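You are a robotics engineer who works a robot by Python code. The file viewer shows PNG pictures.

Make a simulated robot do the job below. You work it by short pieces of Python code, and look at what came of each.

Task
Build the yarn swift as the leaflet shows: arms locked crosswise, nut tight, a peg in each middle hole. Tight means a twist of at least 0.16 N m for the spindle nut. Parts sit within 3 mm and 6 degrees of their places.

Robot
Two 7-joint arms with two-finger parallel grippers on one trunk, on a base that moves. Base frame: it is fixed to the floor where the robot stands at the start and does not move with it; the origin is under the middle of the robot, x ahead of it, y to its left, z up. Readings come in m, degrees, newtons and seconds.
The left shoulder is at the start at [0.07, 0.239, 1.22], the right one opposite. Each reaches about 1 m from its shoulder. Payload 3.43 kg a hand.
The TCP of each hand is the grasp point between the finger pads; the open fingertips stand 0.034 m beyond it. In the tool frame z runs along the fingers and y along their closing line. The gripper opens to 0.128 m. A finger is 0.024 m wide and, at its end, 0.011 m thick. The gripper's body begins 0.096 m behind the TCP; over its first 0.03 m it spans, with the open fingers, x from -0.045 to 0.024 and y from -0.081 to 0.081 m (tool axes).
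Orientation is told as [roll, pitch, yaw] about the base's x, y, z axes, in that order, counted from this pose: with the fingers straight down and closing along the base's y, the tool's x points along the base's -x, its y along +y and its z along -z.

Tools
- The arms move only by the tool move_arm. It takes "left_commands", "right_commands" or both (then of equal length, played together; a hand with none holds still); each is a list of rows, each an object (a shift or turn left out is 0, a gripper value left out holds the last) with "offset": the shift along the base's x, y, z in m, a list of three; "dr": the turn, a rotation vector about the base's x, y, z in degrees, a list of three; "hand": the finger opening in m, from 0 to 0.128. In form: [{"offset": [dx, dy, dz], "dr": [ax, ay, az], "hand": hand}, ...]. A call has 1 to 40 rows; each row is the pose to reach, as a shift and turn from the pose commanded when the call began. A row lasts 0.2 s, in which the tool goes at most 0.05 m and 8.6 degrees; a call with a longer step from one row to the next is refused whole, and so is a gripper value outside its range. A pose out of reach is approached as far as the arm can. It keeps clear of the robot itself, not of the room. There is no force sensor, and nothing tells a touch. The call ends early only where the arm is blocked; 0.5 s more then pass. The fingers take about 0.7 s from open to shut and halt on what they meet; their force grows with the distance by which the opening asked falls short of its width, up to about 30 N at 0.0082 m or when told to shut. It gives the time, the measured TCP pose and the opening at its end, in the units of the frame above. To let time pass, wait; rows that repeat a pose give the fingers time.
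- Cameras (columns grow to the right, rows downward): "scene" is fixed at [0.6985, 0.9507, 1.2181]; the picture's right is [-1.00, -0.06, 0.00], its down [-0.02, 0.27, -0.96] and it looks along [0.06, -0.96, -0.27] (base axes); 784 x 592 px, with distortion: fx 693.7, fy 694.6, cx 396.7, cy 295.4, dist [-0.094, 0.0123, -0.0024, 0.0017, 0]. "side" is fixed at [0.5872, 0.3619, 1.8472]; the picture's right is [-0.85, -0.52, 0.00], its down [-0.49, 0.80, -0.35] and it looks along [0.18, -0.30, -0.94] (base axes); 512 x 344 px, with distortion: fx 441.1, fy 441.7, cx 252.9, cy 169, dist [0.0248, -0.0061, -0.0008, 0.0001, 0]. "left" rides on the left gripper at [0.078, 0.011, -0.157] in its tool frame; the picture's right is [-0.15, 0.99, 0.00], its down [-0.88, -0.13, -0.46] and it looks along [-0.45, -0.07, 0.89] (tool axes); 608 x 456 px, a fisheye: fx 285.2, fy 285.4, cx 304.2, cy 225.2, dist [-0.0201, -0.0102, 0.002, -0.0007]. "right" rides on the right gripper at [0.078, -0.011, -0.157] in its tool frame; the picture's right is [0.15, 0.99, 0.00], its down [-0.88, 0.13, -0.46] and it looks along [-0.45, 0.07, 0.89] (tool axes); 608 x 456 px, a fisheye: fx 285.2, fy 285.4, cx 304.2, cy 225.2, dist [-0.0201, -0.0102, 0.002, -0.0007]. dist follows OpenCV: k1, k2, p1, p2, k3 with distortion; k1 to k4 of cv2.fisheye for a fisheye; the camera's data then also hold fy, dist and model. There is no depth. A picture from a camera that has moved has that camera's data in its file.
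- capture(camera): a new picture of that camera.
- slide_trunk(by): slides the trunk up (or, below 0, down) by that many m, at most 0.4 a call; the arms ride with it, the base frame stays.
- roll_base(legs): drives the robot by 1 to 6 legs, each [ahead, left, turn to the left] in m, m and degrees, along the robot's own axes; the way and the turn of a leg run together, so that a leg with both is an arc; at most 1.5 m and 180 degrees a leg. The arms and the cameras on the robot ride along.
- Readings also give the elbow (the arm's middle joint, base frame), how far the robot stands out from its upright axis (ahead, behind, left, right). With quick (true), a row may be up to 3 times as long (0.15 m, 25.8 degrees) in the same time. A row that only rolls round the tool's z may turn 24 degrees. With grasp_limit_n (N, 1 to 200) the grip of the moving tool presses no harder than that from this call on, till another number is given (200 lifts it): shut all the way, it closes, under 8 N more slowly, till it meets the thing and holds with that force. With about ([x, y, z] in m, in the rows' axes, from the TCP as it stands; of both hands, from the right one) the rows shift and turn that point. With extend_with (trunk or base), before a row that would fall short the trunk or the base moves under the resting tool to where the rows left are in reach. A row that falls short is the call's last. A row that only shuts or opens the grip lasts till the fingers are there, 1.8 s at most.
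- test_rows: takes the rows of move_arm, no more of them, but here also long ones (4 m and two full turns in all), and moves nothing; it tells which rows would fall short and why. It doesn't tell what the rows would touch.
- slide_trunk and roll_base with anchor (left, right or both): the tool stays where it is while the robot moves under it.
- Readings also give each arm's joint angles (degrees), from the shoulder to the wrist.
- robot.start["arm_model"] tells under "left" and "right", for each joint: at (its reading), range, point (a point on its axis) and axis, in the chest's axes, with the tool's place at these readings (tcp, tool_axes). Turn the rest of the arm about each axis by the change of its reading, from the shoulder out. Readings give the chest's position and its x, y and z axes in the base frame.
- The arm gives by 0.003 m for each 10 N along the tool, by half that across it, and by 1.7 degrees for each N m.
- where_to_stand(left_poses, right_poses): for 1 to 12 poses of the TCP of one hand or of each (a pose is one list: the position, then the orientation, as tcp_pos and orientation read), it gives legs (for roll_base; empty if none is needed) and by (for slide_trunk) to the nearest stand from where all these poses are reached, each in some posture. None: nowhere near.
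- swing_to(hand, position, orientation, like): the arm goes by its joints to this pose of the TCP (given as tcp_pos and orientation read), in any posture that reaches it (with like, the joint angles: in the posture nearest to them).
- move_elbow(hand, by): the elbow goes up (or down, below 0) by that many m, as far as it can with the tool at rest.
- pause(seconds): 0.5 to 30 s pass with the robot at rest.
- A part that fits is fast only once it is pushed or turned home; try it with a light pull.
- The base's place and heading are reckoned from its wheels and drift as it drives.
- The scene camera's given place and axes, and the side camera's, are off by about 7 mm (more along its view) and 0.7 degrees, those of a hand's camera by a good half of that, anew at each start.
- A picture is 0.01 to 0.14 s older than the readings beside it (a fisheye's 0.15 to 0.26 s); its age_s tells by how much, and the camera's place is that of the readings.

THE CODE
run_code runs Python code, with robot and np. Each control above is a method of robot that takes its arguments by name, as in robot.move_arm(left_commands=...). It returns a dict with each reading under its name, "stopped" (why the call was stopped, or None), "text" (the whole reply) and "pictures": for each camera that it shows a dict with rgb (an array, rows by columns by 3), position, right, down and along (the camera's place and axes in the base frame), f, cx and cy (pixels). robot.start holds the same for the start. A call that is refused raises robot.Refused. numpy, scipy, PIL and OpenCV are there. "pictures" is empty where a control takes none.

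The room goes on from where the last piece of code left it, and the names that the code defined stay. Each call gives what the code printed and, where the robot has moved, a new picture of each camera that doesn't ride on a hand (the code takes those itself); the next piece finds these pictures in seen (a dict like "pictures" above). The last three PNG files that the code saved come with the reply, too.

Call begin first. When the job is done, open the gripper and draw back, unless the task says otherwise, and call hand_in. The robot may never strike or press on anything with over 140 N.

Request:
begin()

```text
The code runs in /workdir/runs/start0.
time_s: 0.0
left_tcp_pos: [0.4575, 0.2543, 1.1001]
left_orientation: [-0.1, 0.0, 0.0]
left_opening: 0.1279
left_joint angles: [90.0, 52.3, -67.9, 128.5, -76.1, 107.0, -101.7]
left_elbow: [0.3529, 0.5583, 1.2325]
right_tcp_pos: [0.5055, -0.1343, 1.1536]
right_orientation: [0.0, 0.1, 0.0]
right_opening: 0.128
right_joint angles: [115.3, 35.2, -94.6, 114.7, -67.2, 90.6, -101.2]
right_elbow: [0.4038, -0.4577, 1.3761]
trunk travel left (down, up): [-0.7, 0.24]
robot x, y, heading: [0.0001, 0.0023, -0.1]
stands out: [0.55, 0.299, 0.639, 0.529]
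chest position: [0.0049, 0.0011, 1.221]
chest axes: [[1.0, 0.0, -0.0038], [0.0, 1.0, -0.0005], [0.0038, 0.0005, 1.0]]
at 0 s; pictures: scene, side
```

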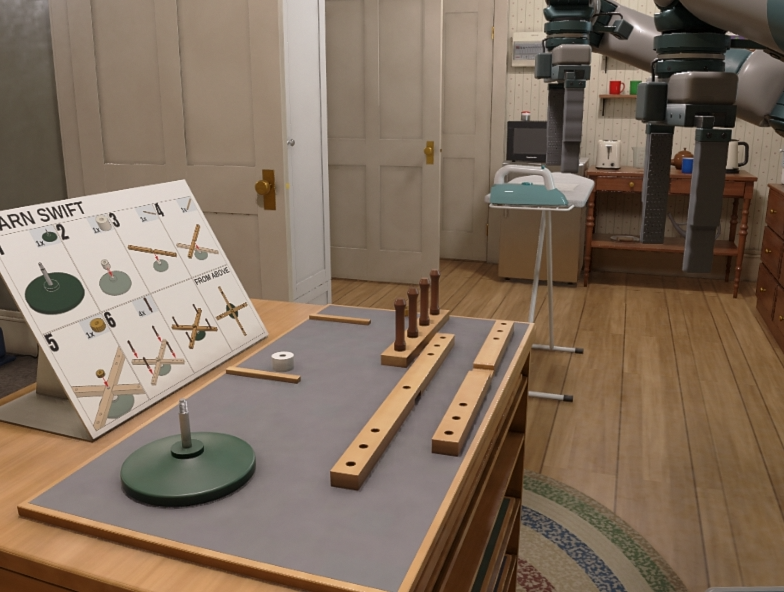

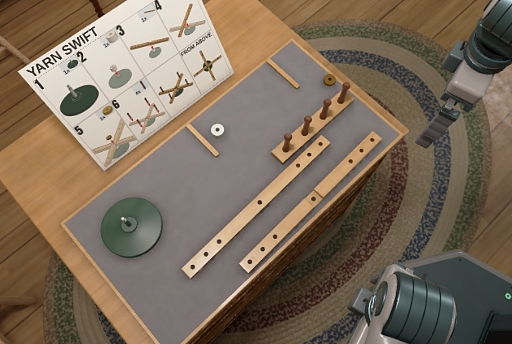

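```python
from PIL import Image
import cv2, os
print(robot.start.keys())
print({k:(v if k!='pictures' else list(v)) for k,v in robot.start.items()})
P={}
for c in ['scene','side','left','right']:
    r=robot.capture(camera=c)
    p=r['pictures'][c]; P[c]=p
    print(c,{k:v for k,v in p.items() if k!='rgb'})
def save(rgb,name,box=None,s=1):
    im=Image.fromarray(rgb)
    if box: im=im.crop(box)
    if s!=1: im=im.resize((int(im.width*s),int(im.height*s)),Image.LANCZOS)
    im.save(name)
save(P['scene']['rgb'],'a.png',(0,170,290,450),4)
save(P['left']['rgb'],'b.png',s=1.5)
save(P['right']['rgb'],'c.png',s=1.5)
```

```text
dict_keys(['stopped', 'text', 'time_s', 'left_tcp_pos', 'left_orientation', 'left_opening', 'left_joint angles', 'left_elbow', 'right_tcp_pos', 'right_orientation', 'right_opening', 'right_joint angles', 'right_elbow', 'trunk travel left (down, up)', 'robot x, y, heading', 'stands out', 'chest position', 'chest axes', 'pictures', 'arm_model'])
{'stopped': None, 'text': 'time_s: 0.0\nleft_tcp_pos: [0.4575, 0.2543, 1.1001]\nleft_orientation: [-0.1, 0.0, 0.0]\nleft_opening: 0.1279\nleft_joint angles: [90.0, 52.3, -67.9, 128.5, -76.1, 107.0, -101.7]\nleft_elbow: [0.3529, 0.5583, 1.2325]\nright_tcp_pos: [0.5055, -0.1343, 1.1536]\nright_orientation: [0.0, 0.1, 0.0]\nright_opening: 0.128\nright_joint angles: [115.3, 35.2, -94.6, 114.7, -67.2, 90.6, -101.2]\nright_elbow: [0.4038, -0.4577, 1.3761]\ntrunk travel left (down, up): [-0.7, 0.24]\nrobot x, y, heading: [0.0001, 0.0023, -0.1]\nstands out: [0.55, 0.299, 0.639, 0.529]\nchest position: [0.0049, 0.0011, 1.221]\nchest axes: [[1.0, 0.0, -0.0038], [0.0, 1.0, -0.0005], [0.0038, 0.0005, 1.0]]', 'time_s': 0.0, 'left_tcp_pos': [0.4575, 0.2543, 1.1001], 'left_orientation': [-0.1, 0.0, 0.0], 'left_opening': 0.1279,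 'left_joint angles': [90.0, 52.3, -67.9, 128.5, -76.1, 107.0, -101.7], 'left_elbow': [0.3529, 0.5583, 1.2325], 'right_tcp_pos': [0.5055, -0.1343, 1.1536], 'right_orientation': [0.0, 0.1, 0.0], 'right_opening': 0.128, 'right_joint angles': [115.3, 35.2, -94.6, 114.7, -67.2, 90.6, -101.2], 'right_elbow': [0.4038, -0.4577, 1.3761], 'trunk travel left (down, up)': [-0.7, 0.24], 'robot x, y, heading': [0.0001, 0.0023, -0.1], 'stands out': [0.55, 0.299, 0.639, 0.529], 'chest position': [0.0049, 0.0011, 1.221], 'chest axes': [[1.0, 0.0, -0.0038], [0.0, 1.0, -0.0005], [0.0038, 0.0005, 1.0]], 'pictures': ['scene', 'right', 'left', 'side'], 'arm_model': {'left': {'at': [90.0, 52.29, -67.95, 128.48, -76.07, 107.03, -101.74], 'range': [[-66.0, 170.0], [-23.0, 147.0], [-147.0, 147.0], [2.0, 144.0], [-164.0, 164.0], [-115.0, 115.0], [-172.0, 172.0]], 'point': [[0.0653, 0.1627, 0.0007], [0.0653, 0.2388, 0.0007], [0.1439, 0.3405, 0.0011], [0.3512, 0.5592, 0.0142], [0.4024, 0.4671, 0.0537], [0.4465, 0.2528, 0.121], [0.4469, 0.2528, 0.066]], 'axis': [[0.0, -1.0, -0.0005], [-0.0038, -0.0005, 1.0], [-0.6116, -0.7911, -0.0027], [0.3006, -0.2292, -0.9258], [-0.1924, 0.9362, -0.2942], [0.979, 0.2035, 0.0075], [-0.0076, -0.0001, 1.0]], 'slides': [False, False, False, False, False, False, False], 'tcp': [0.4483, 0.2528, -0.115], 'tool_axes': [[-1.0, -0.0001, -0.0076], [-0.0001, 1.0, 0.0001], [0.0076, 0.0001, -1.0]]}, 'right': {'at': [115.35, 35.16, -94.59, 114.68, -67.18, 90.63, -101.19], 'range': [[-66.0, 170.0], [-23.0, 147.0], [-147.0, 147.0], [2.0, 144.0], [-164.0, 164.0], [-115.0, 115.0], [-172.0, 172.0]], 'point': [[0.0653, -0.1639, 0.0005], [0.0653, -0.24, 0.0005], [0.1601, -0.3141, 0.0458], [0.3993, -0.4602, 0.1573], [0.4496, -0.3606, 0.1715], [0.4939, -0.136, 0.1744], [0.4943, -0.136,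 0.1194]], 'axis': [[0.0, -1.0, -0.0005], [0.4316, 0.0004, -0.9021], [0.7375, -0.5761, 0.3525], [-0.3886, 0.065, 0.9191], [0.1939, 0.9809, 0.0127], [-0.981, 0.194, -0.0065], [0.0067, 0.0004, -1.0]], 'slides': [False, False, False, False, False, False, False], 'tcp': [0.4955, -0.1359, -0.0616], 'tool_axes': [[-1.0, 0.0, -0.0067], [0.0, 1.0, 0.0004], [0.0067, 0.0004, -1.0]]}}}
scene {'position': array([0.6985, 0.9507, 1.2181]), 'right': array([-0.9982, -0.0607,  0.    ]), 'down': array([-0.0166,  0.2725, -0.962 ]), 'along': array([ 0.0584, -0.9602, -0.273 ]), 'f': 693.7, 'cx': 396.7, 'cy': 295.4, 'fy': 694.6, 'dist': array([-0.094 ,  0.0123, -0.0024,  0.0017,  0.    ]), 'model': 'radial', 'age_s': 0.047}
side {'position': array([0.5872, 0.3619, 1.8472]), 'right': array([-0.8524, -0.5229,  0.    ]), 'down': array([-0.49  ,  0.7987, -0.3493]), 'along': array([ 0.1827, -0.2978, -0.937 ]), 'f': 441.1, 'cx': 252.9, 'cy': 169.0, 'fy': 441.7, 'dist': array([ 0.0248, -0.0061, -0.0008,  0.0001,  0.    ]), 'model': 'radial', 'age_s': 0.058}
left {'position': array([0.3793, 0.2649, 1.2573]), 'right': array([1.443e-01, 9.895e-01, 6.000e-04]), 'down': array([ 0.8807, -0.1287,  0.456 ]), 'along': array([ 0.4513, -0.0653, -0.89  ]), 'f': 285.2, 'cx': 304.2, 'cy': 225.2, 'fy': 285.4, 'dist': array([-0.0201, -0.0102,  0.002 , -0.0007]), 'model': 'fisheye', 'age_s': 0.216}
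right {'position': array([ 0.427 , -0.1471,  1.3095]), 'right': array([-1.470e-01,  9.891e-01, -7.000e-04]), 'down': array([0.8803, 0.1312, 0.456 ]), 'along': array([ 0.4512,  0.0665, -0.89  ]), 'f': 285.2, 'cx': 304.2, 'cy': 225.2, 'fy': 285.4, 'dist': array([-0.0201, -0.0102,  0.002 , -0.0007]), 'model': 'fisheye', 'age_s': 0.176}
at 0 s; pictures: a.png, b.png, c.png
```

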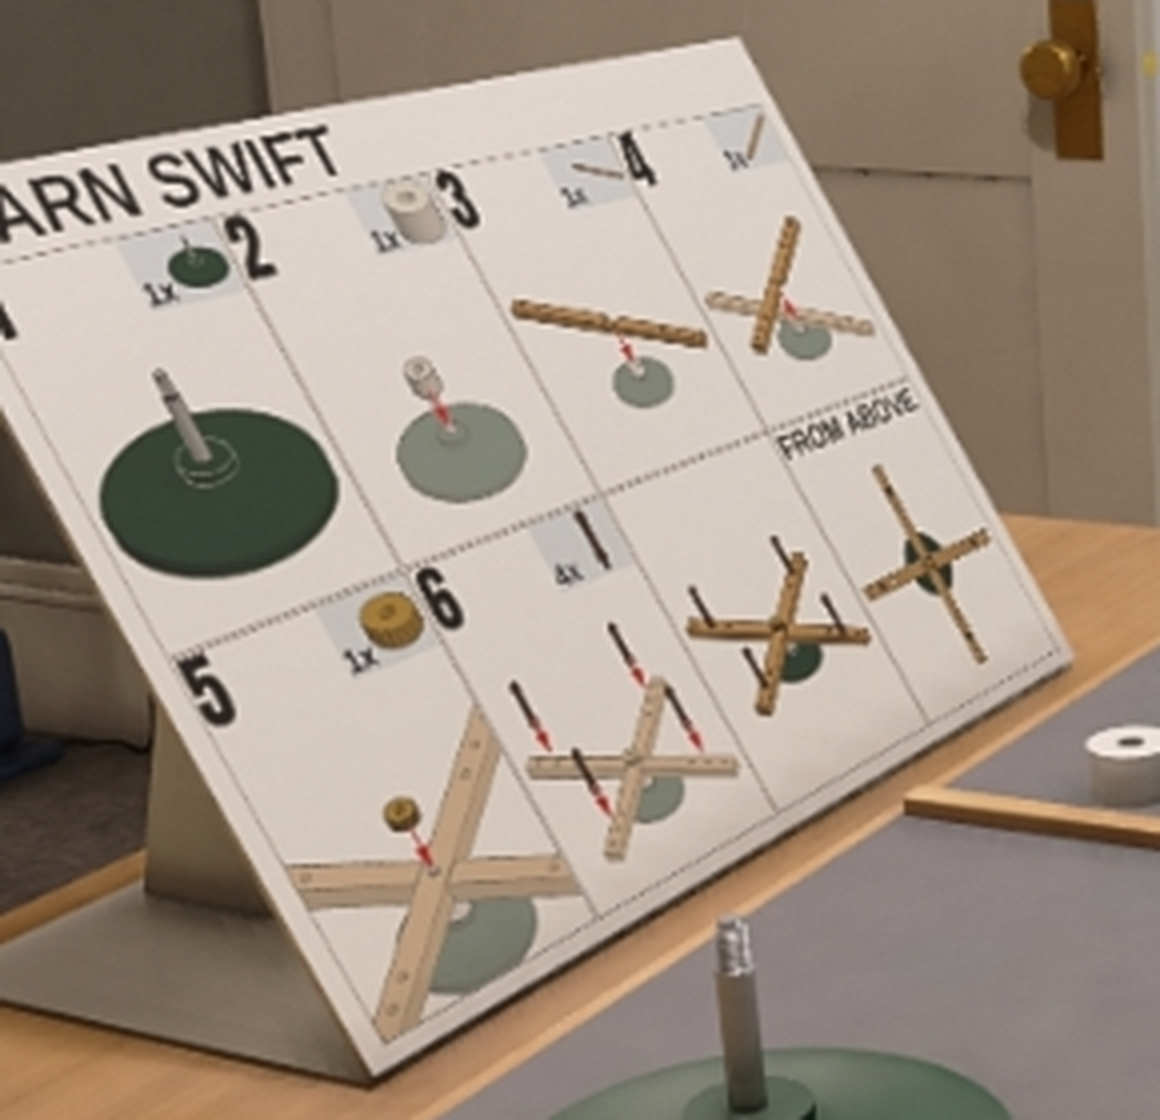

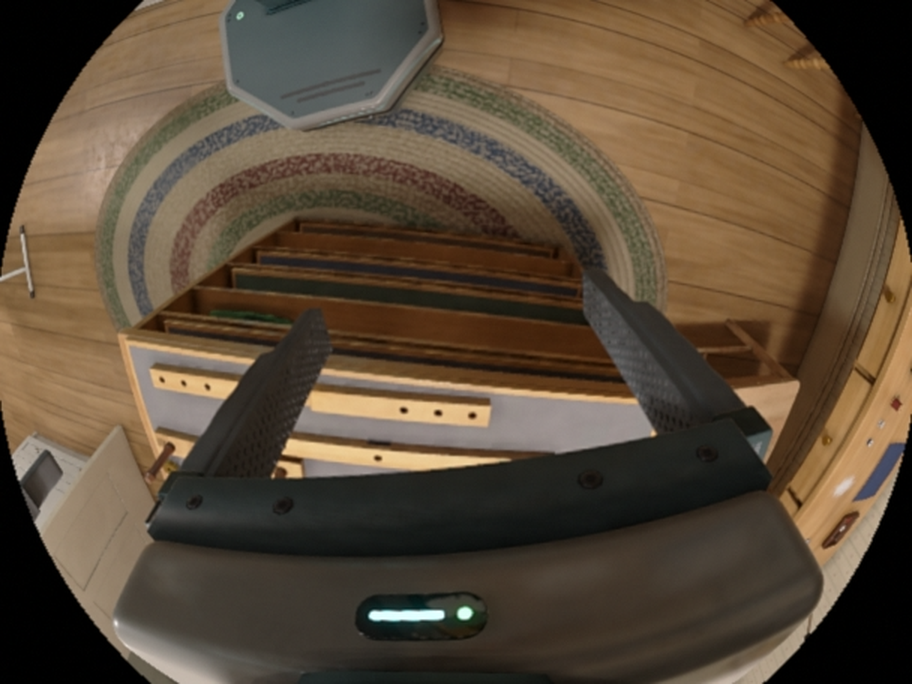

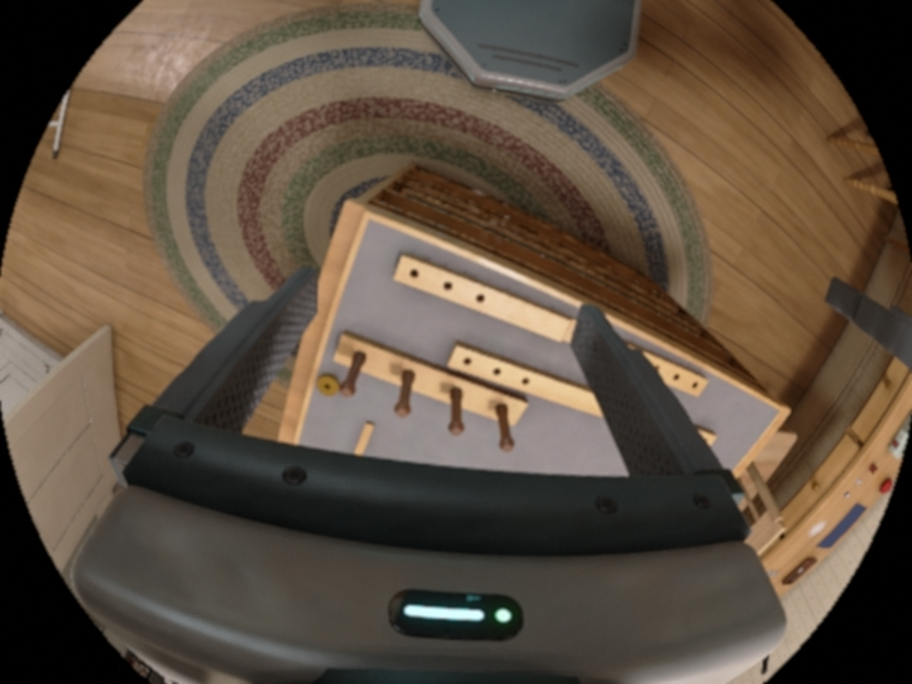

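```python
save(P['scene']['rgb'],'a.png',(100,250,550,520),3)
save(P['side']['rgb'],'b.png',(50,20,420,344),3.5)
save(P['side']['rgb'],'c.png',(10,0,250,180),5)
```

```text
at 0 s; pictures: a.png, b.png, c.png
```

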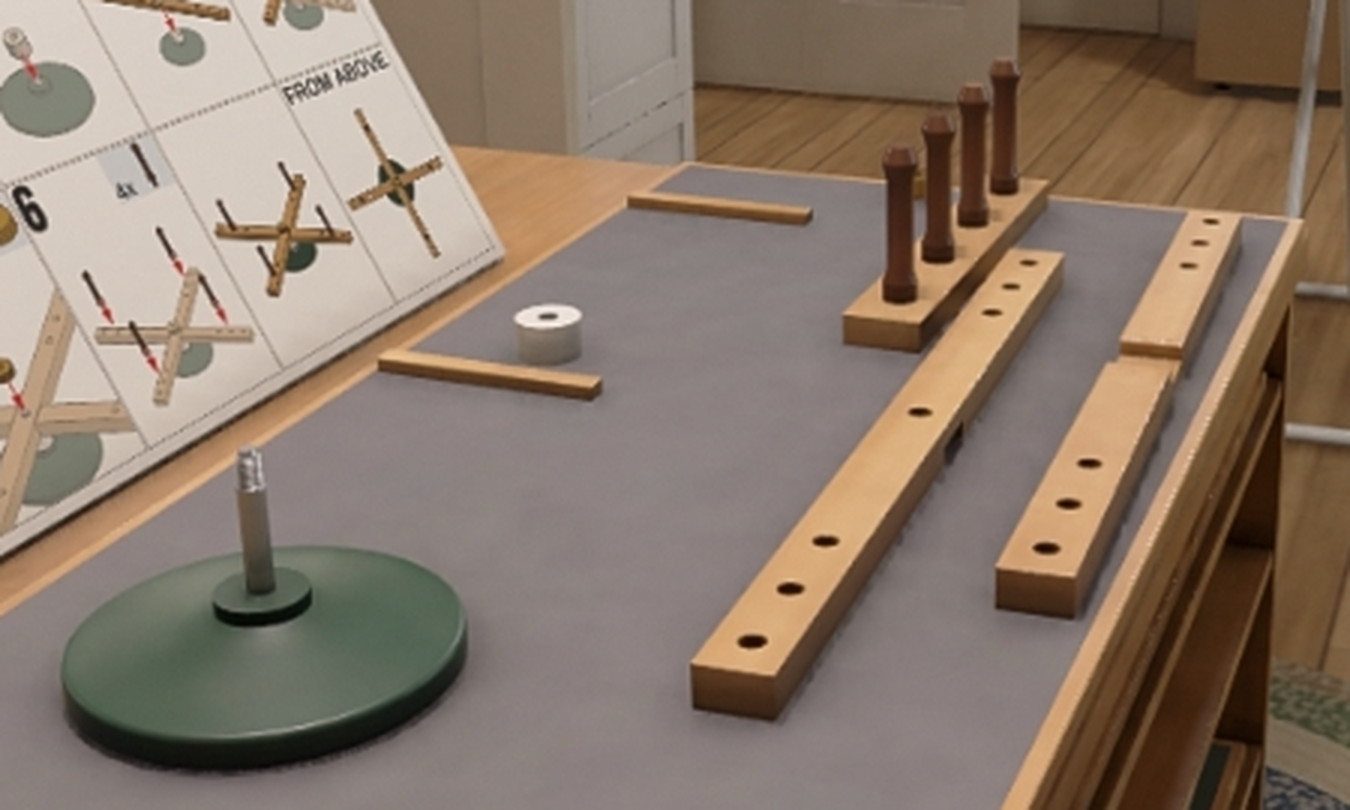

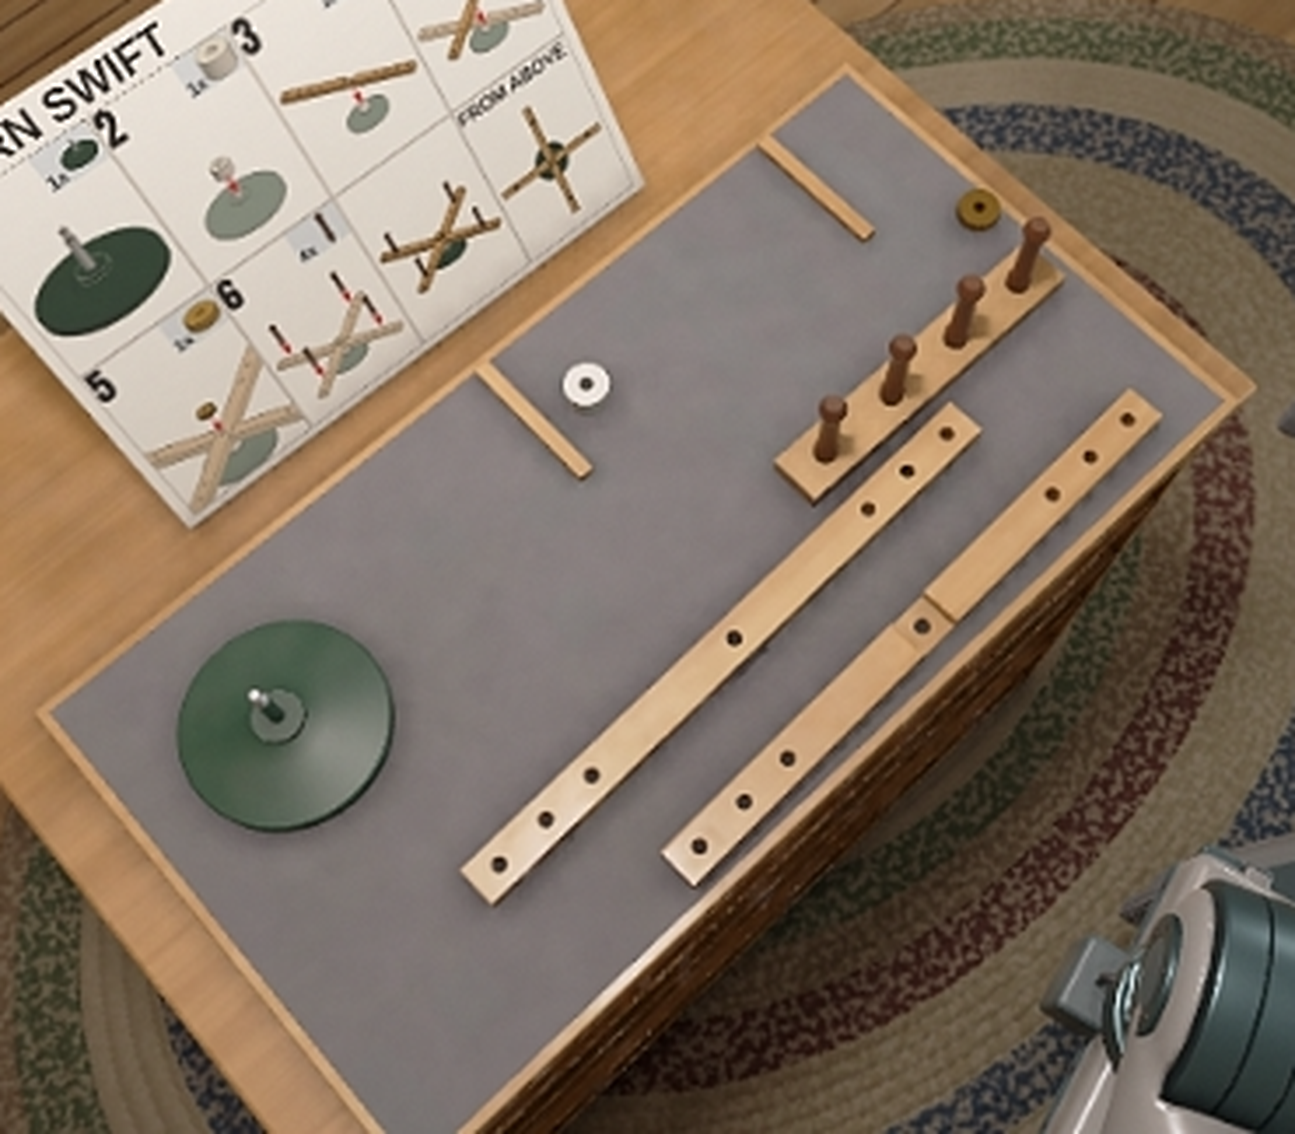

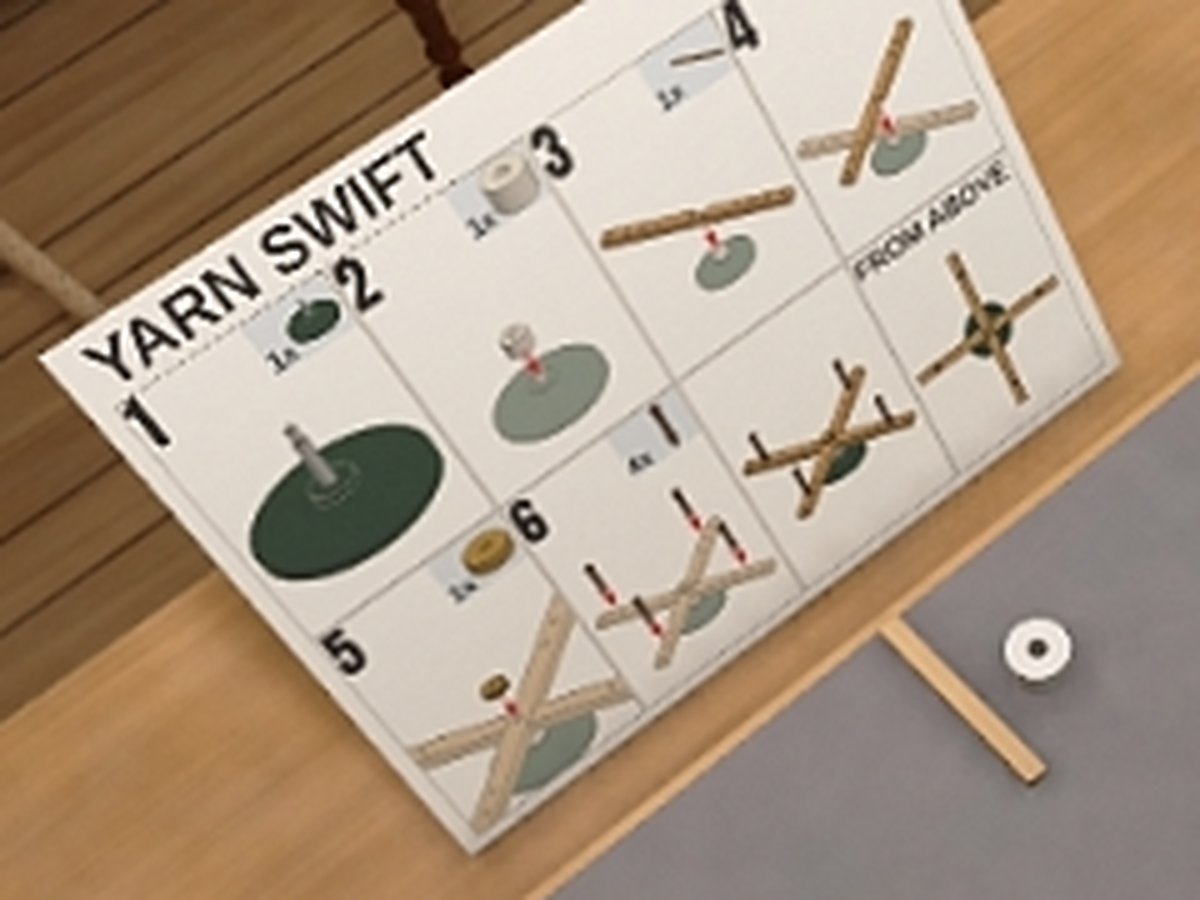

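```python
from scipy.spatial.transform import Rotation as Rot
from scipy.optimize import least_squares
np.set_printoptions(precision=4,suppress=True,linewidth=160)
def K(p): return np.array([[p['f'],0,p['cx']],[0,p['fy'],p['cy']],[0,0,1.]])
def RC(p):
    M=np.array([p['right'],p['down'],p['along']],float).T
    u,s,vt=np.linalg.svd(M); return u@vt
def undist(p,uv):
    uv=np.array(uv,float).reshape(-1,1,2)
    if p['model']=='fisheye':
        x=(uv[:,0,0]-p['cx'])/p['f']; y=(uv[:,0,1]-p['cy'])/p['fy']
        td=np.hypot(x,y); t=td.copy(); k=p['dist']
        for i in range(20): t=td/(1+k[0]*t**2+k[1]*t**4+k[2]*t**6+k[3]*t**8)
        s=np.sin(t)/np.maximum(td,1e-12)
        return np.c_[x*s,y*s,np.cos(t)]
    n=cv2.undistortPoints(uv,K(p),np.array(p['dist'])).reshape(-1,2)
    d=np.c_[n,np.ones(len(n))]
    return d/np.linalg.norm(d,axis=1)[:,None]
def ray(p,uv):
    return np.array(p['position'],float),(RC(p)@undist(p,uv).T).T.squeeze()
def proj(p,X):
    X=np.array(X,float); one=X.ndim==1; X=X.reshape(-1,3)
    c=(X-p['position'])@RC(p); k=p['dist']
    if p['model']=='fisheye':
        r=np.hypot(c[:,0],c[:,1]); t=np.arctan2(r,c[:,2])
        td=t*(1+k[0]*t**2+k[1]*t**4+k[2]*t**6+k[3]*t**8)
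        x=c[:,0]/np.maximum(r,1e-12)*td; y=c[:,1]/np.maximum(r,1e-12)*td
    else:
        a=c[:,0]/c[:,2]; b=c[:,1]/c[:,2]; r2=a*a+b*b; f=1+k[0]*r2+k[1]*r2**2+k[4]*r2**3
        x=a*f+2*k[2]*a*b+k[3]*(r2+2*a*a); y=b*f+k[2]*(r2+2*b*b)+2*k[3]*a*b
    o=np.c_[p['f']*x+p['cx'],p['fy']*y+p['cy']]
    return o[0] if one else o
def tri(obs):
    A=np.zeros((3,3)); b=np.zeros(3)
    for p,uv in obs:
        o,d=ray(p,uv); M=np.eye(3)-np.outer(d,d); A+=M; b+=M@o
    X=np.linalg.solve(A,b)
    return X,[np.round(proj(p,X)-uv,1) for p,uv in obs]
def onz(p,uv,z):
    o,d=ray(p,uv)
    if d.ndim==1: return o+d*(z-o[2])/d[2]
    return o+d*((z-o[2])/d[:,2])[:,None]
sc=lambda u,v:(100+(u+.5)/3-.5,250+(v+.5)/3-.5)
sd=lambda u,v:(50+(u+.5)/3.5-.5,20+(v+.5)/3.5-.5)
pts={'B1':((752,641),(499,864)),'B2':((790,588),(546,819)),'B3':((825,541),(591,775)),'Bc':((919,412),(734,638)),'B5':((992,312),(868,509)),'B6':((1010,287),(907,471)),'B7':((1028,263),(947,433)),
'A1':((1046,548),(699,847)),'A2':((1068,504),(744,802)),'A3':((1089,464),(788,759)),'A5':((1188,266),(1053,494)),'A6':((1199,243),(1090,457)),'A7':((1211,221),(1127,419)),
'spacer':((548,316),(586,384)),'spin':((249,452),(255,696)),'peg1':((900,150),(833,407)),'peg2':((939,119),(903,347)),'peg3':((973,88),(971,287)),'peg4':((1004,62),(1037,228))}
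X0={}
for k,(a,b) in pts.items():
    X0[k],e=tri([(P['scene'],sc(*a)),(P['side'],sd(*b))]); print(k,X0[k],e)
z=X0['B1'][2]-0.02
for n,uv in {'nut':(979,207),'corner1':(40,712),'corner2':(845,65),'corner3':(1240,400),'leaf1':(192,527),'leaf2':(645,187)}.items(): print(n,onz(P['side'],sd(*uv),z))
print(tri([(P['scene'],(185,180)),(P['side'],(199,-5))]))
```

```text
B1 [0.7805 0.3132 0.8536] [array([5. , 0.9]), array([-2. , -1.2])]
B2 [0.7711 0.274  0.8536] [array([5. , 0.9]), array([-2.1, -1.3])]
B3 [0.7619 0.2351 0.8533] [array([4.7, 0.8]), array([-2. , -1.3])]
Bc [0.7315 0.1076 0.8524] [array([4.6, 0.7]), array([-2.2, -1.4])]
B5 [ 0.7009 -0.02    0.852 ] [array([4.3, 0.6]), array([-2.2, -1.5])]
B6 [ 0.692  -0.0593  0.8511] [array([4.3, 0.6]), array([-2.3, -1.5])]
B7 [ 0.6824 -0.0997  0.8502] [array([4.3, 0.6]), array([-2.4, -1.6])]
A1 [0.6779 0.2375 0.8543] [array([4.7, 0.7]), array([-2. , -1.4])]
A2 [0.6685 0.1979 0.8537] [array([4.7, 0.6]), array([-2. , -1.5])]
A3 [0.6588 0.1589 0.8533] [array([4.7, 0.6]), array([-2.1, -1.5])]
A5 [ 0.5977 -0.0972  0.8513] [array([4.4, 0.5]), array([-2.4, -1.7])]
A6 [ 0.5886 -0.1354  0.8514] [array([4.3, 0.4]), array([-2.4, -1.7])]
A7 [ 0.5791 -0.175   0.8513] [array([4. , 0.4]), array([-2.3, -1.6])]
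spacer [0.9191 0.003  0.8526] [array([4.5, 1. ]), array([-2.4, -1.3])]
spin [0.9544 0.3115 0.9178] [array([5.4, 1.4]), array([-2.6, -1. ])]
peg1 [ 0.7476 -0.0406  0.9287] [array([4.5, 0.8]), array([-2.5, -1.6])]
peg2 [ 0.7303 -0.1031  0.9278] [array([4.5, 0.7]), array([-2.6, -1.6])]
peg3 [ 0.7135 -0.1659  0.9286] [array([4.5, 0.7]), array([-2.7, -1.7])]
peg4 [ 0.6968 -0.2298  0.9281] [array([4.3, 0.6]), array([-2.7, -1.7])]
nut [ 0.7453 -0.2831  0.8336]
corner1 [1.0962 0.3889 0.8336]
corner2 [ 0.8956 -0.3415  0.8336]
corner3 [ 0.5097 -0.2393  0.8336]
leaf1 [1.0922 0.2322 0.8336]
leaf2 [ 0.9703 -0.1659  0.8336]
(array([ 1.0805, -0.1586,  1.0828]), [array([20.,  6.]), array([-14.5,  -6.3])])
at 0 s; pictures: none, as the robot has not moved
```

```python
h=lambda u,v:((u+.5)/1.5-.5,(v+.5)/1.5-.5)
for a,b in [((303,128),(478,88)),((385,111),(563,98)),((120,333),(347,201)),((798,382),(789,409)),((297,219),(413,165))]:
    X,e=tri([(P['left'],h(*a)),(P['right'],h(*b))]); print(X,e, 'u,v',X[0]*.973-X[1]*.232,X[0]*.232+X[1]*.973)
print(onz(P['left'],h(560,248),0.0))
print(robot.where_to_stand(left_poses=[[0.954,0.311,0.93,0,0,-13.5],[1.1,0.40,0.96,0,0,-13.5],[0.63,0.03,0.85,0,0,-13.5]]))
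```

```text
[ 0.2827 -0.1138  0.1765] [array([0.4, 1.4]), array([ 0.1, -1.4])] u,v 0.3014762967679008 -0.0451580144957541
[0.279  0.1041 0.1952] [array([-0.5, -1.6]), array([-0.1,  1.6])] u,v 0.2472996613327405 0.1660437278524774
[ 0.5185 -0.2632  0.8193] [array([-0.3, -0.7]), array([0., 1.])] u,v 0.5655797173483738 -0.1357660764563591
[0.9801 1.0719 0.5015] [array([-8.5, -9.3]), array([5.2, 8.9])] u,v 0.7049420269345852 1.2703757056543146
[ 0.5358 -0.2664 -0.0213] [array([-0.1, -0.3]), array([-0. ,  0.3])] u,v 0.5831527017230759 -0.1348530728846683
[0.7544 0.5333 0.    ]
{'stopped': None, 'text': 'legs: [[0.3, 0.15, 0.0], [0.0, 0.0, -30.0]]\nby: 0.0', 'legs': [[0.3, 0.15, 0.0], [0.0, 0.0, -30.0]], 'by': 0.0, 'pictures': {}}
at 0 s; pictures: scene, side
```

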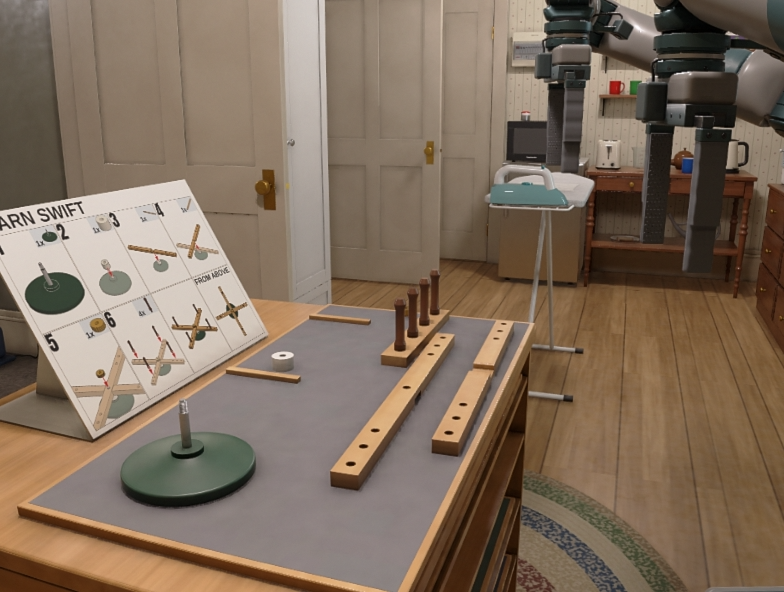

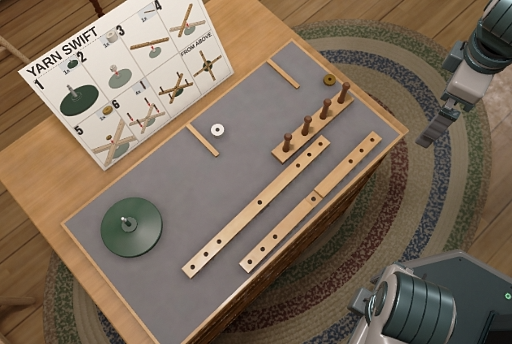

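```python
U=np.array([np.cos(np.radians(-13.5)),np.sin(np.radians(-13.5)),0]); V=np.array([-U[1],U[0],0]); Z=np.array([0,0,1.])
def uv_(X): return np.array([X@U,X@V,X[2]])
for q in [(858,130),(850,250),(830,330),(800,420),(750,20),(790,62),(725,320)]:
    X=onz(P['left'],h(*q),0.0); print(q,X,uv_(X))
save(P['left']['rgb'],'a.png',(400,0,608,456),2.5)
```

```text
(858, 130) [0.293  1.9746 0.    ] [-0.176   1.9884  0.    ]
(850, 250) [0.8373 1.9426 0.    ] [0.3607 2.0844 0.    ]
(830, 330) [1.2256 1.8912 0.    ] [0.7503 2.1251 0.    ]
(800, 420) [1.7435 1.859  0.    ] [1.2613 2.2147 0.    ]
(750, 20) [-0.0453  1.3406  0.    ] [-0.357  1.293  0.   ]
(790, 62) [0.0849 1.5234 0.    ] [-0.273   1.5011  0.    ]
(725, 320) [1.0877 1.1866 0.    ] [0.7806 1.4077 0.    ]
at 0 s; pictures: a.png
```

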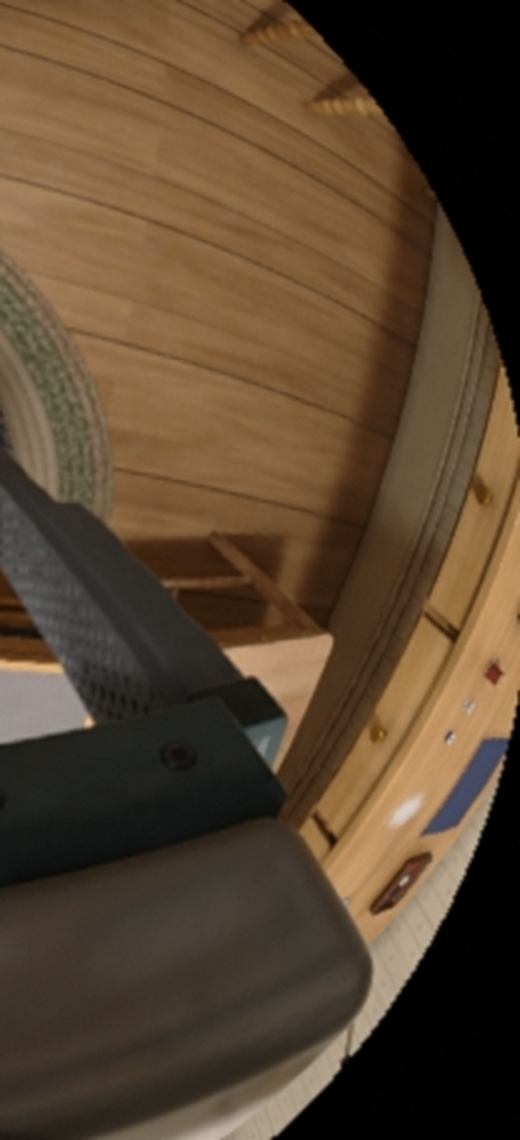

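```python
r=robot.roll_base(legs=[[0,0,-13.5],[0.0,0.40,0],[0.205,0,0]])
print(r['text'])
for c,n in [('left','b.png'),('right','c.png')]:
    p=robot.capture(camera=c)['pictures'][c]; P[c]=p; save(p['rgb'],n,s=1.5)
```

```text
time_s: 5.2
left_tcp_pos: [0.7937, 0.4815, 1.0995]
left_orientation: [-0.1, 0.1, -13.4]
left_opening: 0.1279
left_joint angles: [89.9, 52.3, -67.9, 128.4, -76.0, 107.0, -101.8]
left_elbow: [0.7688, 0.7996, 1.2322]
right_tcp_pos: [0.7494, 0.0913, 1.1545]
right_orientation: [-0.2, 0.2, -13.5]
right_opening: 0.128
right_joint angles: [115.3, 35.1, -94.6, 114.6, -67.1, 90.7, -101.3]
right_elbow: [0.5762, -0.2017, 1.3748]
trunk travel left (down, up): [-0.7, 0.24]
robot x, y, heading: [0.2858, 0.3386, -13.7]
stands out: [0.552, 0.299, 0.639, 0.528]
chest position: [0.2948, 0.3386, 1.2195]
chest axes: [[0.9725, -0.2329, -0.0047], [0.2329, 0.9725, -0.0005], [0.0047, -0.0006, 1.0]]
at 5 s; pictures: scene, side, b.png, c.png
```

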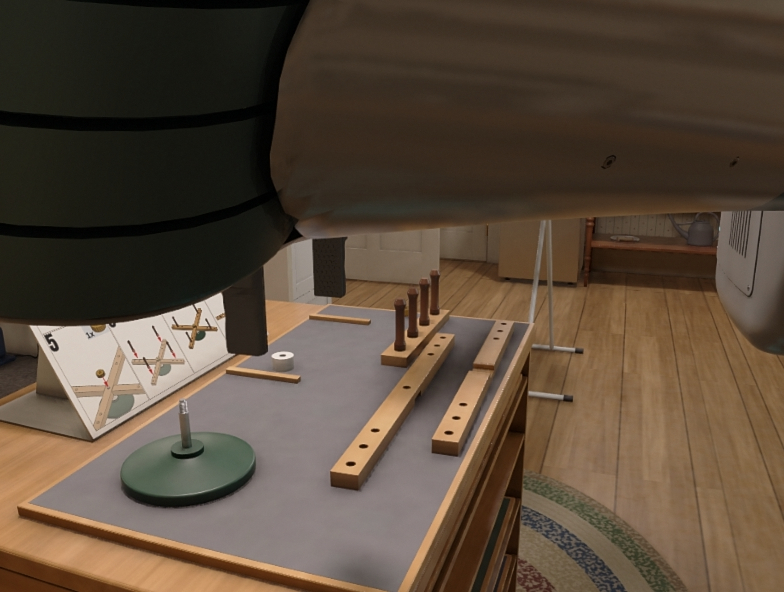

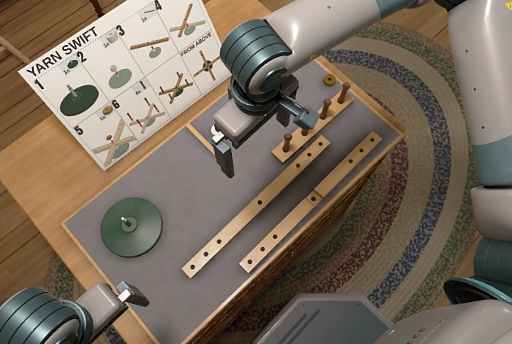

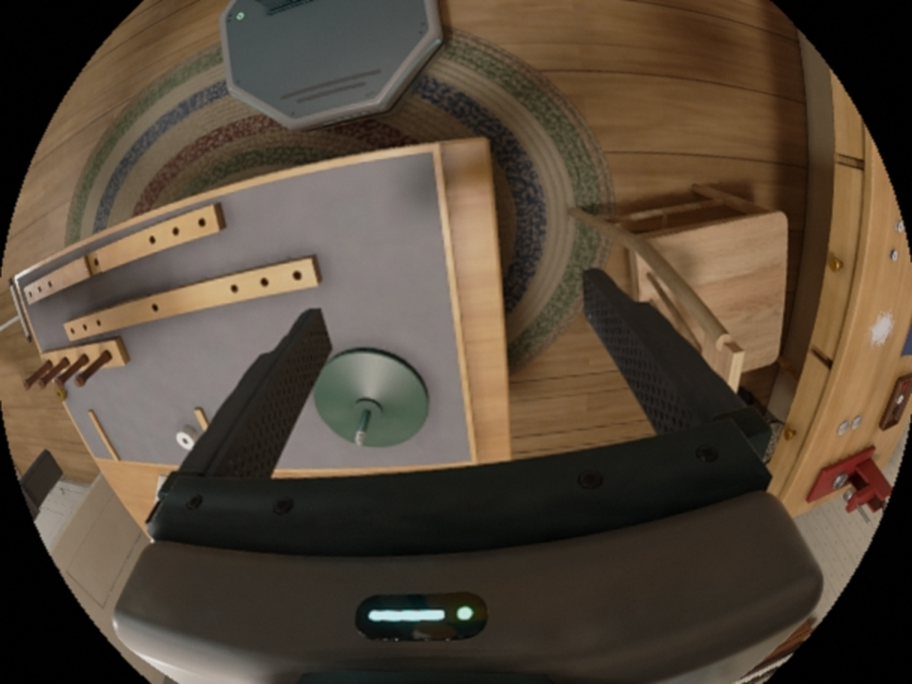

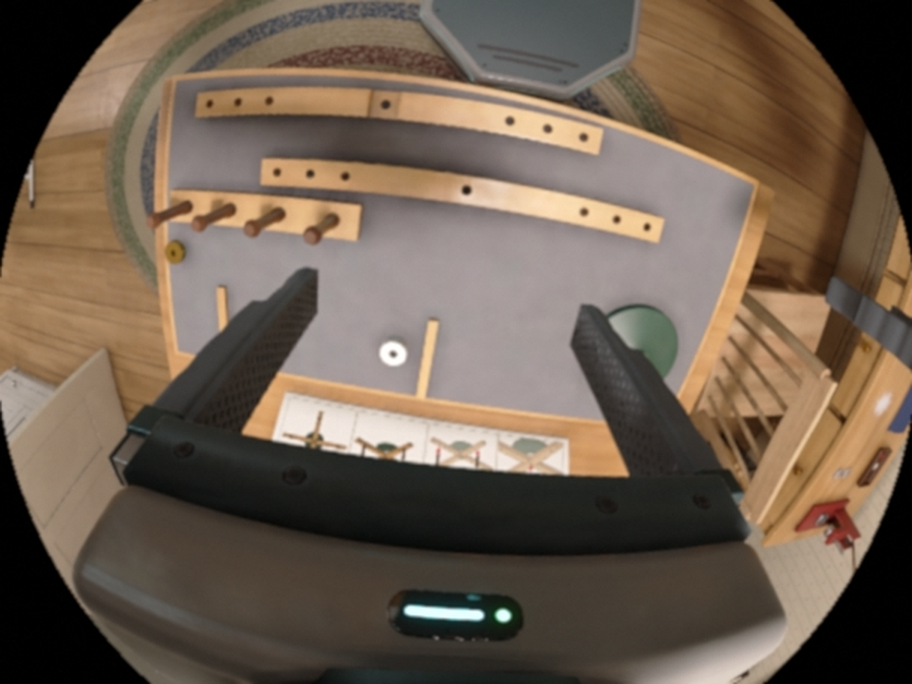

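```python
R0=np.diag([-1.,1,-1])
def Rof(o): return Rot.from_euler('xyz',o,degrees=True).as_matrix()@R0
def oof(R): return Rot.from_matrix(R@R0.T).as_euler('xyz',degrees=True)
def Rz(a): return Rot.from_euler('z',a,degrees=True).as_matrix()
def Rv(v): return Rot.from_rotvec(np.array(v,float),degrees=True).as_matrix()
def rv(R): return Rot.from_matrix(R).as_rotvec(degrees=True)
def W(u,v,z): return u*U+v*V+z*Z
def Rt(yaw=0,pitch=0,roll=0): return Rz(-13.5+yaw)@Rof([roll,pitch,0])
last=r
def meas(hd,r=None):
    r=r or last
    return np.array(r[hd+'_tcp_pos']),Rof(r[hd+'_orientation'])
CMD={hd:meas(hd) for hd in ['left','right']}
def sync(hd): CMD[hd]=meas(hd)
def mkrows(hd,way,step=0.04,astep=7.0,hand=None,hold=0):
    p0,Q0=CMD[hd]; rows=[]; pa,Qa=p0,Q0
    for pb,Qb in way:
        pb=pa if pb is None else np.array(pb,float); Qb=Qa if Qb is None else Qb
        w=rv(Qb@Qa.T); n=max(1,int(np.ceil(max(np.linalg.norm(pb-pa)/step,np.linalg.norm(w)/astep)-1e-9)))
        for i in range(1,n+1):
            rows.append((pa+(pb-pa)*i/n,Rv(w*i/n)@Qa))
        pa,Qa=pb,Qb
    rows+= [rows[-1]]*hold
    return rows
def torows(hd,poses,hand=None):
    p0,Q0=CMD[hd]; out=[]
    for p,Q in poses:
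        d={'offset':[float(x) for x in p-p0],'dr':[float(x) for x in rv(Q@Q0.T)]}
        if hand is not None: d['hand']=float(hand)
        out.append(d)
    return out
def status(hd):
    p,Q=meas(hd); pc,Qc=CMD[hd]
    print(hd,'uvz',uv_(p),'ori',np.round(oof(Rz(13.5)@Q),1),'err mm',np.round(uv_(p-pc)*1000,1),'deg',np.round(uv_(rv(Q@Qc.T)),1),'open',last[hd+'_opening'],'J',last[hd+'_joint angles'])
def path(hd,way,step=0.04,astep=7.0,hand=None,hold=0,quiet=False,**kw):
    global last
    poses=mkrows(hd,way,step,astep,hold=hold)
    while poses:
        ch=poses[:40]
        # keep each call's turn under 170 deg
        for i,(p,Q) in enumerate(ch):
            if np.linalg.norm(rv(Q@CMD[hd][1].T))>160: ch=ch[:i]; break
        poses=poses[len(ch):]
        last=robot.move_arm(**{hd+'_commands':torows(hd,ch,hand)},**kw)
        CMD[hd]=ch[-1]
        if last['stopped'] or 'short' in last['text']:
            print('STOPPED',last['stopped'],last['text']); status(hd); sync(hd); raise RuntimeError('stopped')
    if not quiet: status(hd)
    return last
def go(hd,p=None,Q=None,**kw): return path(hd,[(p,Q)],**kw)
def grip(hd,w,**kw): return path(hd,[(None,None)],hand=w,**kw)
def test(hd,way):
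    return robot.test_rows(**{hd+'_commands':torows(hd,way)})['text']
LOG=[]
def cap(c,wait=0.0):
    global last
    if wait: last=robot.pause(seconds=max(wait,0.5))
    r=robot.capture(camera=c); p=r['pictures'][c]
    if 'right_tcp_pos' in r: last=r
    if c in CMD:
        p['meas']=meas(c); p['cmd']=CMD[c]; p['open']=last[c+'_opening']; p['J']=last[c+'_joint angles']
    p['cam']=c
    LOG.append(p); return p
print(test('right',[(W(0.86,0.27,1.13),Rt(0,-40))]))
go('right',W(0.86,0.27,1.13),Rt(0,-40))
print(last['text'], last['pictures'].keys())
p=cap('right',0.5); save(p['rgb'],'a.png',s=2)
```

```text
every row is in reach
right uvz [0.8588 0.2672 1.1288] ori [  0.2 -39.8   0. ] err mm [-1.2 -2.8 -1.2] deg [0.2 0.2 0.1] open 0.128 J [111.3, 34.7, -101.7, 118.6, -114.7, 78.3, -91.9]
time_s: 7.8
left_tcp_pos: [0.7922, 0.481, 1.0999]
left_orientation: [-0.1, 0.0, -13.5]
left_opening: 0.1279
left_joint angles: [89.9, 52.3, -67.9, 128.5, -76.1, 107.0, -101.8]
left_elbow: [0.7688, 0.7996, 1.2322]
right_tcp_pos: [0.8974, 0.0593, 1.1288]
right_orientation: [0.2, -39.8, -13.5]
right_opening: 0.128
right_joint angles: [111.3, 34.7, -101.7, 118.6, -114.7, 78.3, -91.9]
right_elbow: [0.5881, -0.2017, 1.3497]
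right joints allow a turn about the tool's z of: [290.0, -100.0]
trunk travel left (down, up): [-0.7, 0.24]
robot x, y, heading: [0.2858, 0.3386, -13.7]
stands out: [0.688, 0.299, 0.639, 0.53]
chest position: [0.2949, 0.3381, 1.2198]
chest axes: [[0.9725, -0.2329, -0.004], [0.2329, 0.9725, -0.0006], [0.004, -0.0004, 1.0]] dict_keys([])
at 8 s; pictures: scene, side, a.png
```

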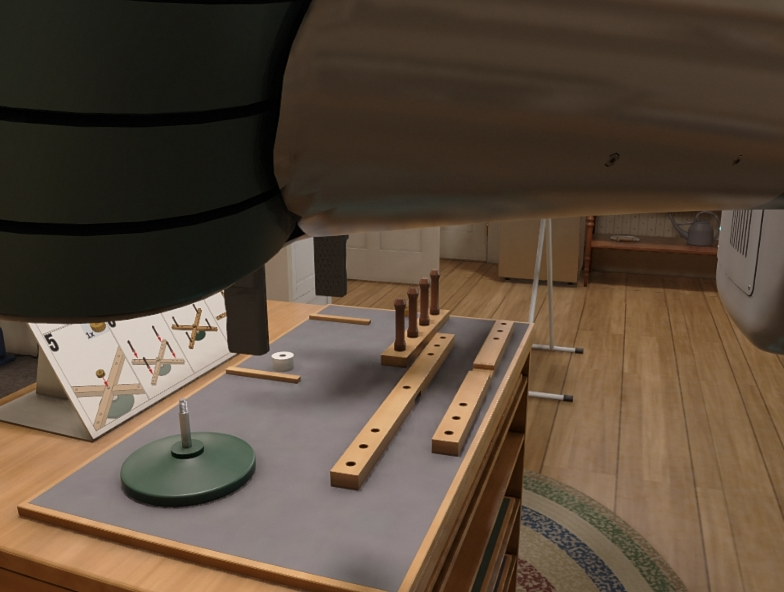

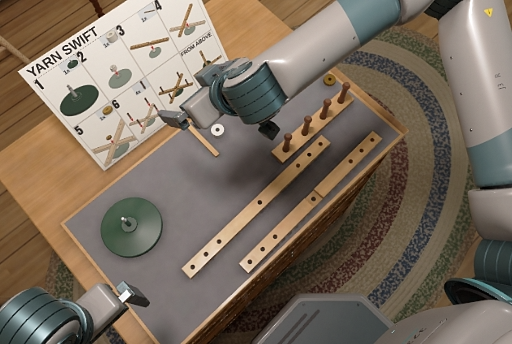

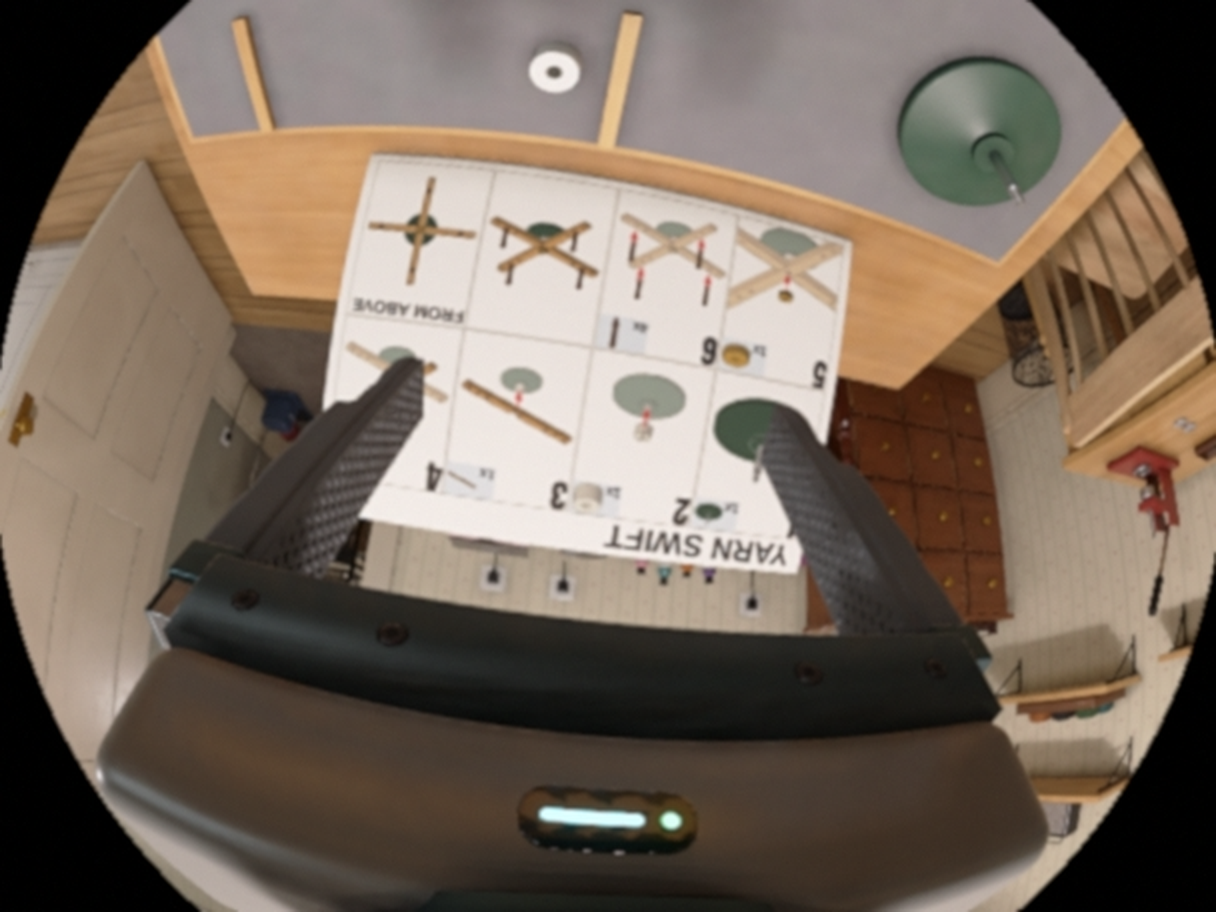

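```python
print(robot.capture(camera='right').keys())
CAL=[]
poses=[(0.72,0.25,1.05,0,0,0),(0.68,0.18,1.0,0,0,0),(0.68,0.32,0.96,0,0,0),(0.68,0.38,0.96,45,0,0),(0.66,0.36,0.96,90,0,0),(0.66,0.2,1.0,90,0,0),(0.68,0.25,1.0,40,-15,0),(0.68,0.25,1.0,0,-20,0),(0.68,0.25,1.0,0,10,15),(0.68,0.25,1.0,-40,0,0),(0.66,0.22,1.0,-85,0,0),(0.68,0.3,0.96,-60,0,-15)]
for q in poses:
    t=test('right',[(W(*q[:3]),Rt(*q[3:]))])
    if 'every' not in t: print(q,t); continue
    go('right',W(*q[:3]),Rt(*q[3:]))
    CAL.append(cap('right',0.5))
def mosaic(ps,name,cols=4,s=0.6):
    ims=[cv2.resize(p['rgb'] if isinstance(p,dict) else p,None,fx=s,fy=s,interpolation=cv2.INTER_AREA if s<1 else cv2.INTER_CUBIC) for p in ps]
    while len(ims)%cols: ims.append(ims[0]*0)
    Image.fromarray(np.vstack([np.hstack(ims[i:i+cols]) for i in range(0,len(ims),cols)])).save(name)
mosaic(CAL,'a.png',4,0.7)
```

```text
dict_keys(['stopped', 'text', 'taken', 'pictures'])
right uvz [0.7177 0.2492 1.0516] ori [ 0.3 -0.3 -0.1] err mm [-2.3 -0.8  1.6] deg [ 0.3 -0.3 -0.1] open 0.128 J [106.2, 37.5, -99.7, 118.6, -79.1, 83.9, -100.5]
right uvz [0.6774 0.1794 0.9997] ori [ 0.1 -0.1  0. ] err mm [-2.6 -0.6 -0.3] deg [ 0.1 -0.1  0. ] open 0.128 J [103.8, 48.5, -103.7, 128.1, -85.1, 81.7, -101.8]
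right uvz [0.6782 0.3192 0.9602] ori [-0.1  0.  -0.1] err mm [-1.8 -0.8  0.2] deg [-0.1  0.  -0.1] open 0.128 J [98.2, 27.7, -103.8, 122.6, -89.5, 77.8, -85.9]
right uvz [0.6779 0.3792 0.9607] ori [ 0.1  0.2 44.8] err mm [-2.1 -0.8  0.7] deg [-0.1  0.2 -0.2] open 0.128 J [97.6, 19.5, -101.9, 117.7, -88.0, 78.4, -127.4]
right uvz [0.6585 0.3595 0.9598] ori [ 0.1  0.1 90. ] err mm [-1.5 -0.5 -0.2] deg [-0.1  0.1 -0. ] open 0.128 J [97.3, 21.9, -102.6, 122.7, -89.7, 78.2, -169.9]
(0.66, 0.2, 1.0, 90, 0, 0) right hand would fall short: row 1 (row 1: joint 7 at its end (1 is at the shoulder); short by 0.132 m and 0.0 degrees; another posture of the arm reaches the last pose; with extend_with the robot looks for a place from which the rows are in reach)
right uvz [0.6793 0.2477 1.    ] ori [  0.2 -15.1  40. ] err mm [-0.7 -2.3  0. ] deg [0.2 0.  0.1] open 0.128 J [98.4, 45.9, -99.0, 135.8, -100.0, 73.9, -128.3]
right uvz [0.6796 0.2476 0.9999] ori [  0.  -20.2   0.1] err mm [-0.4 -2.4 -0.1] deg [ 0.  -0.2  0.1] open 0.128 J [98.7, 39.2, -98.8, 140.3, -108.2, 86.7, -77.6]
right uvz [0.6797 0.2476 0.9998] ori [15.2 10.   0.1] err mm [-0.3 -2.4 -0.2] deg [0.2 0.  0.1] open 0.128 J [93.5, 46.4, -93.4, 120.8, -74.7, 76.0, -106.4]
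right uvz [0.679  0.2481 1.0006] ori [  0.1  -0.2 -40.1] err mm [-1.  -1.9  0.6] deg [-0.1 -0.2 -0.1] open 0.128 J [100.1, 38.7, -99.8, 126.5, -86.1, 82.5, -53.0]
right uvz [0.658  0.2185 0.9999] ori [  0.1  -0.1 -85. ] err mm [-2.  -1.5 -0.1] deg [-0.1 -0.1  0. ] open 0.128 J [102.4, 43.3, -102.0, 130.9, -85.7, 81.6, -8.5]
right uvz [0.6775 0.2998 0.9592] ori [-15.1   0.  -59.9] err mm [-2.5 -0.2 -0.8] deg [-0.1  0.1  0.1] open 0.128 J [95.7, 25.6, -102.1, 112.3, -76.5, 87.8, -35.5]
at 32 s; pictures: scene, side, a.png
```

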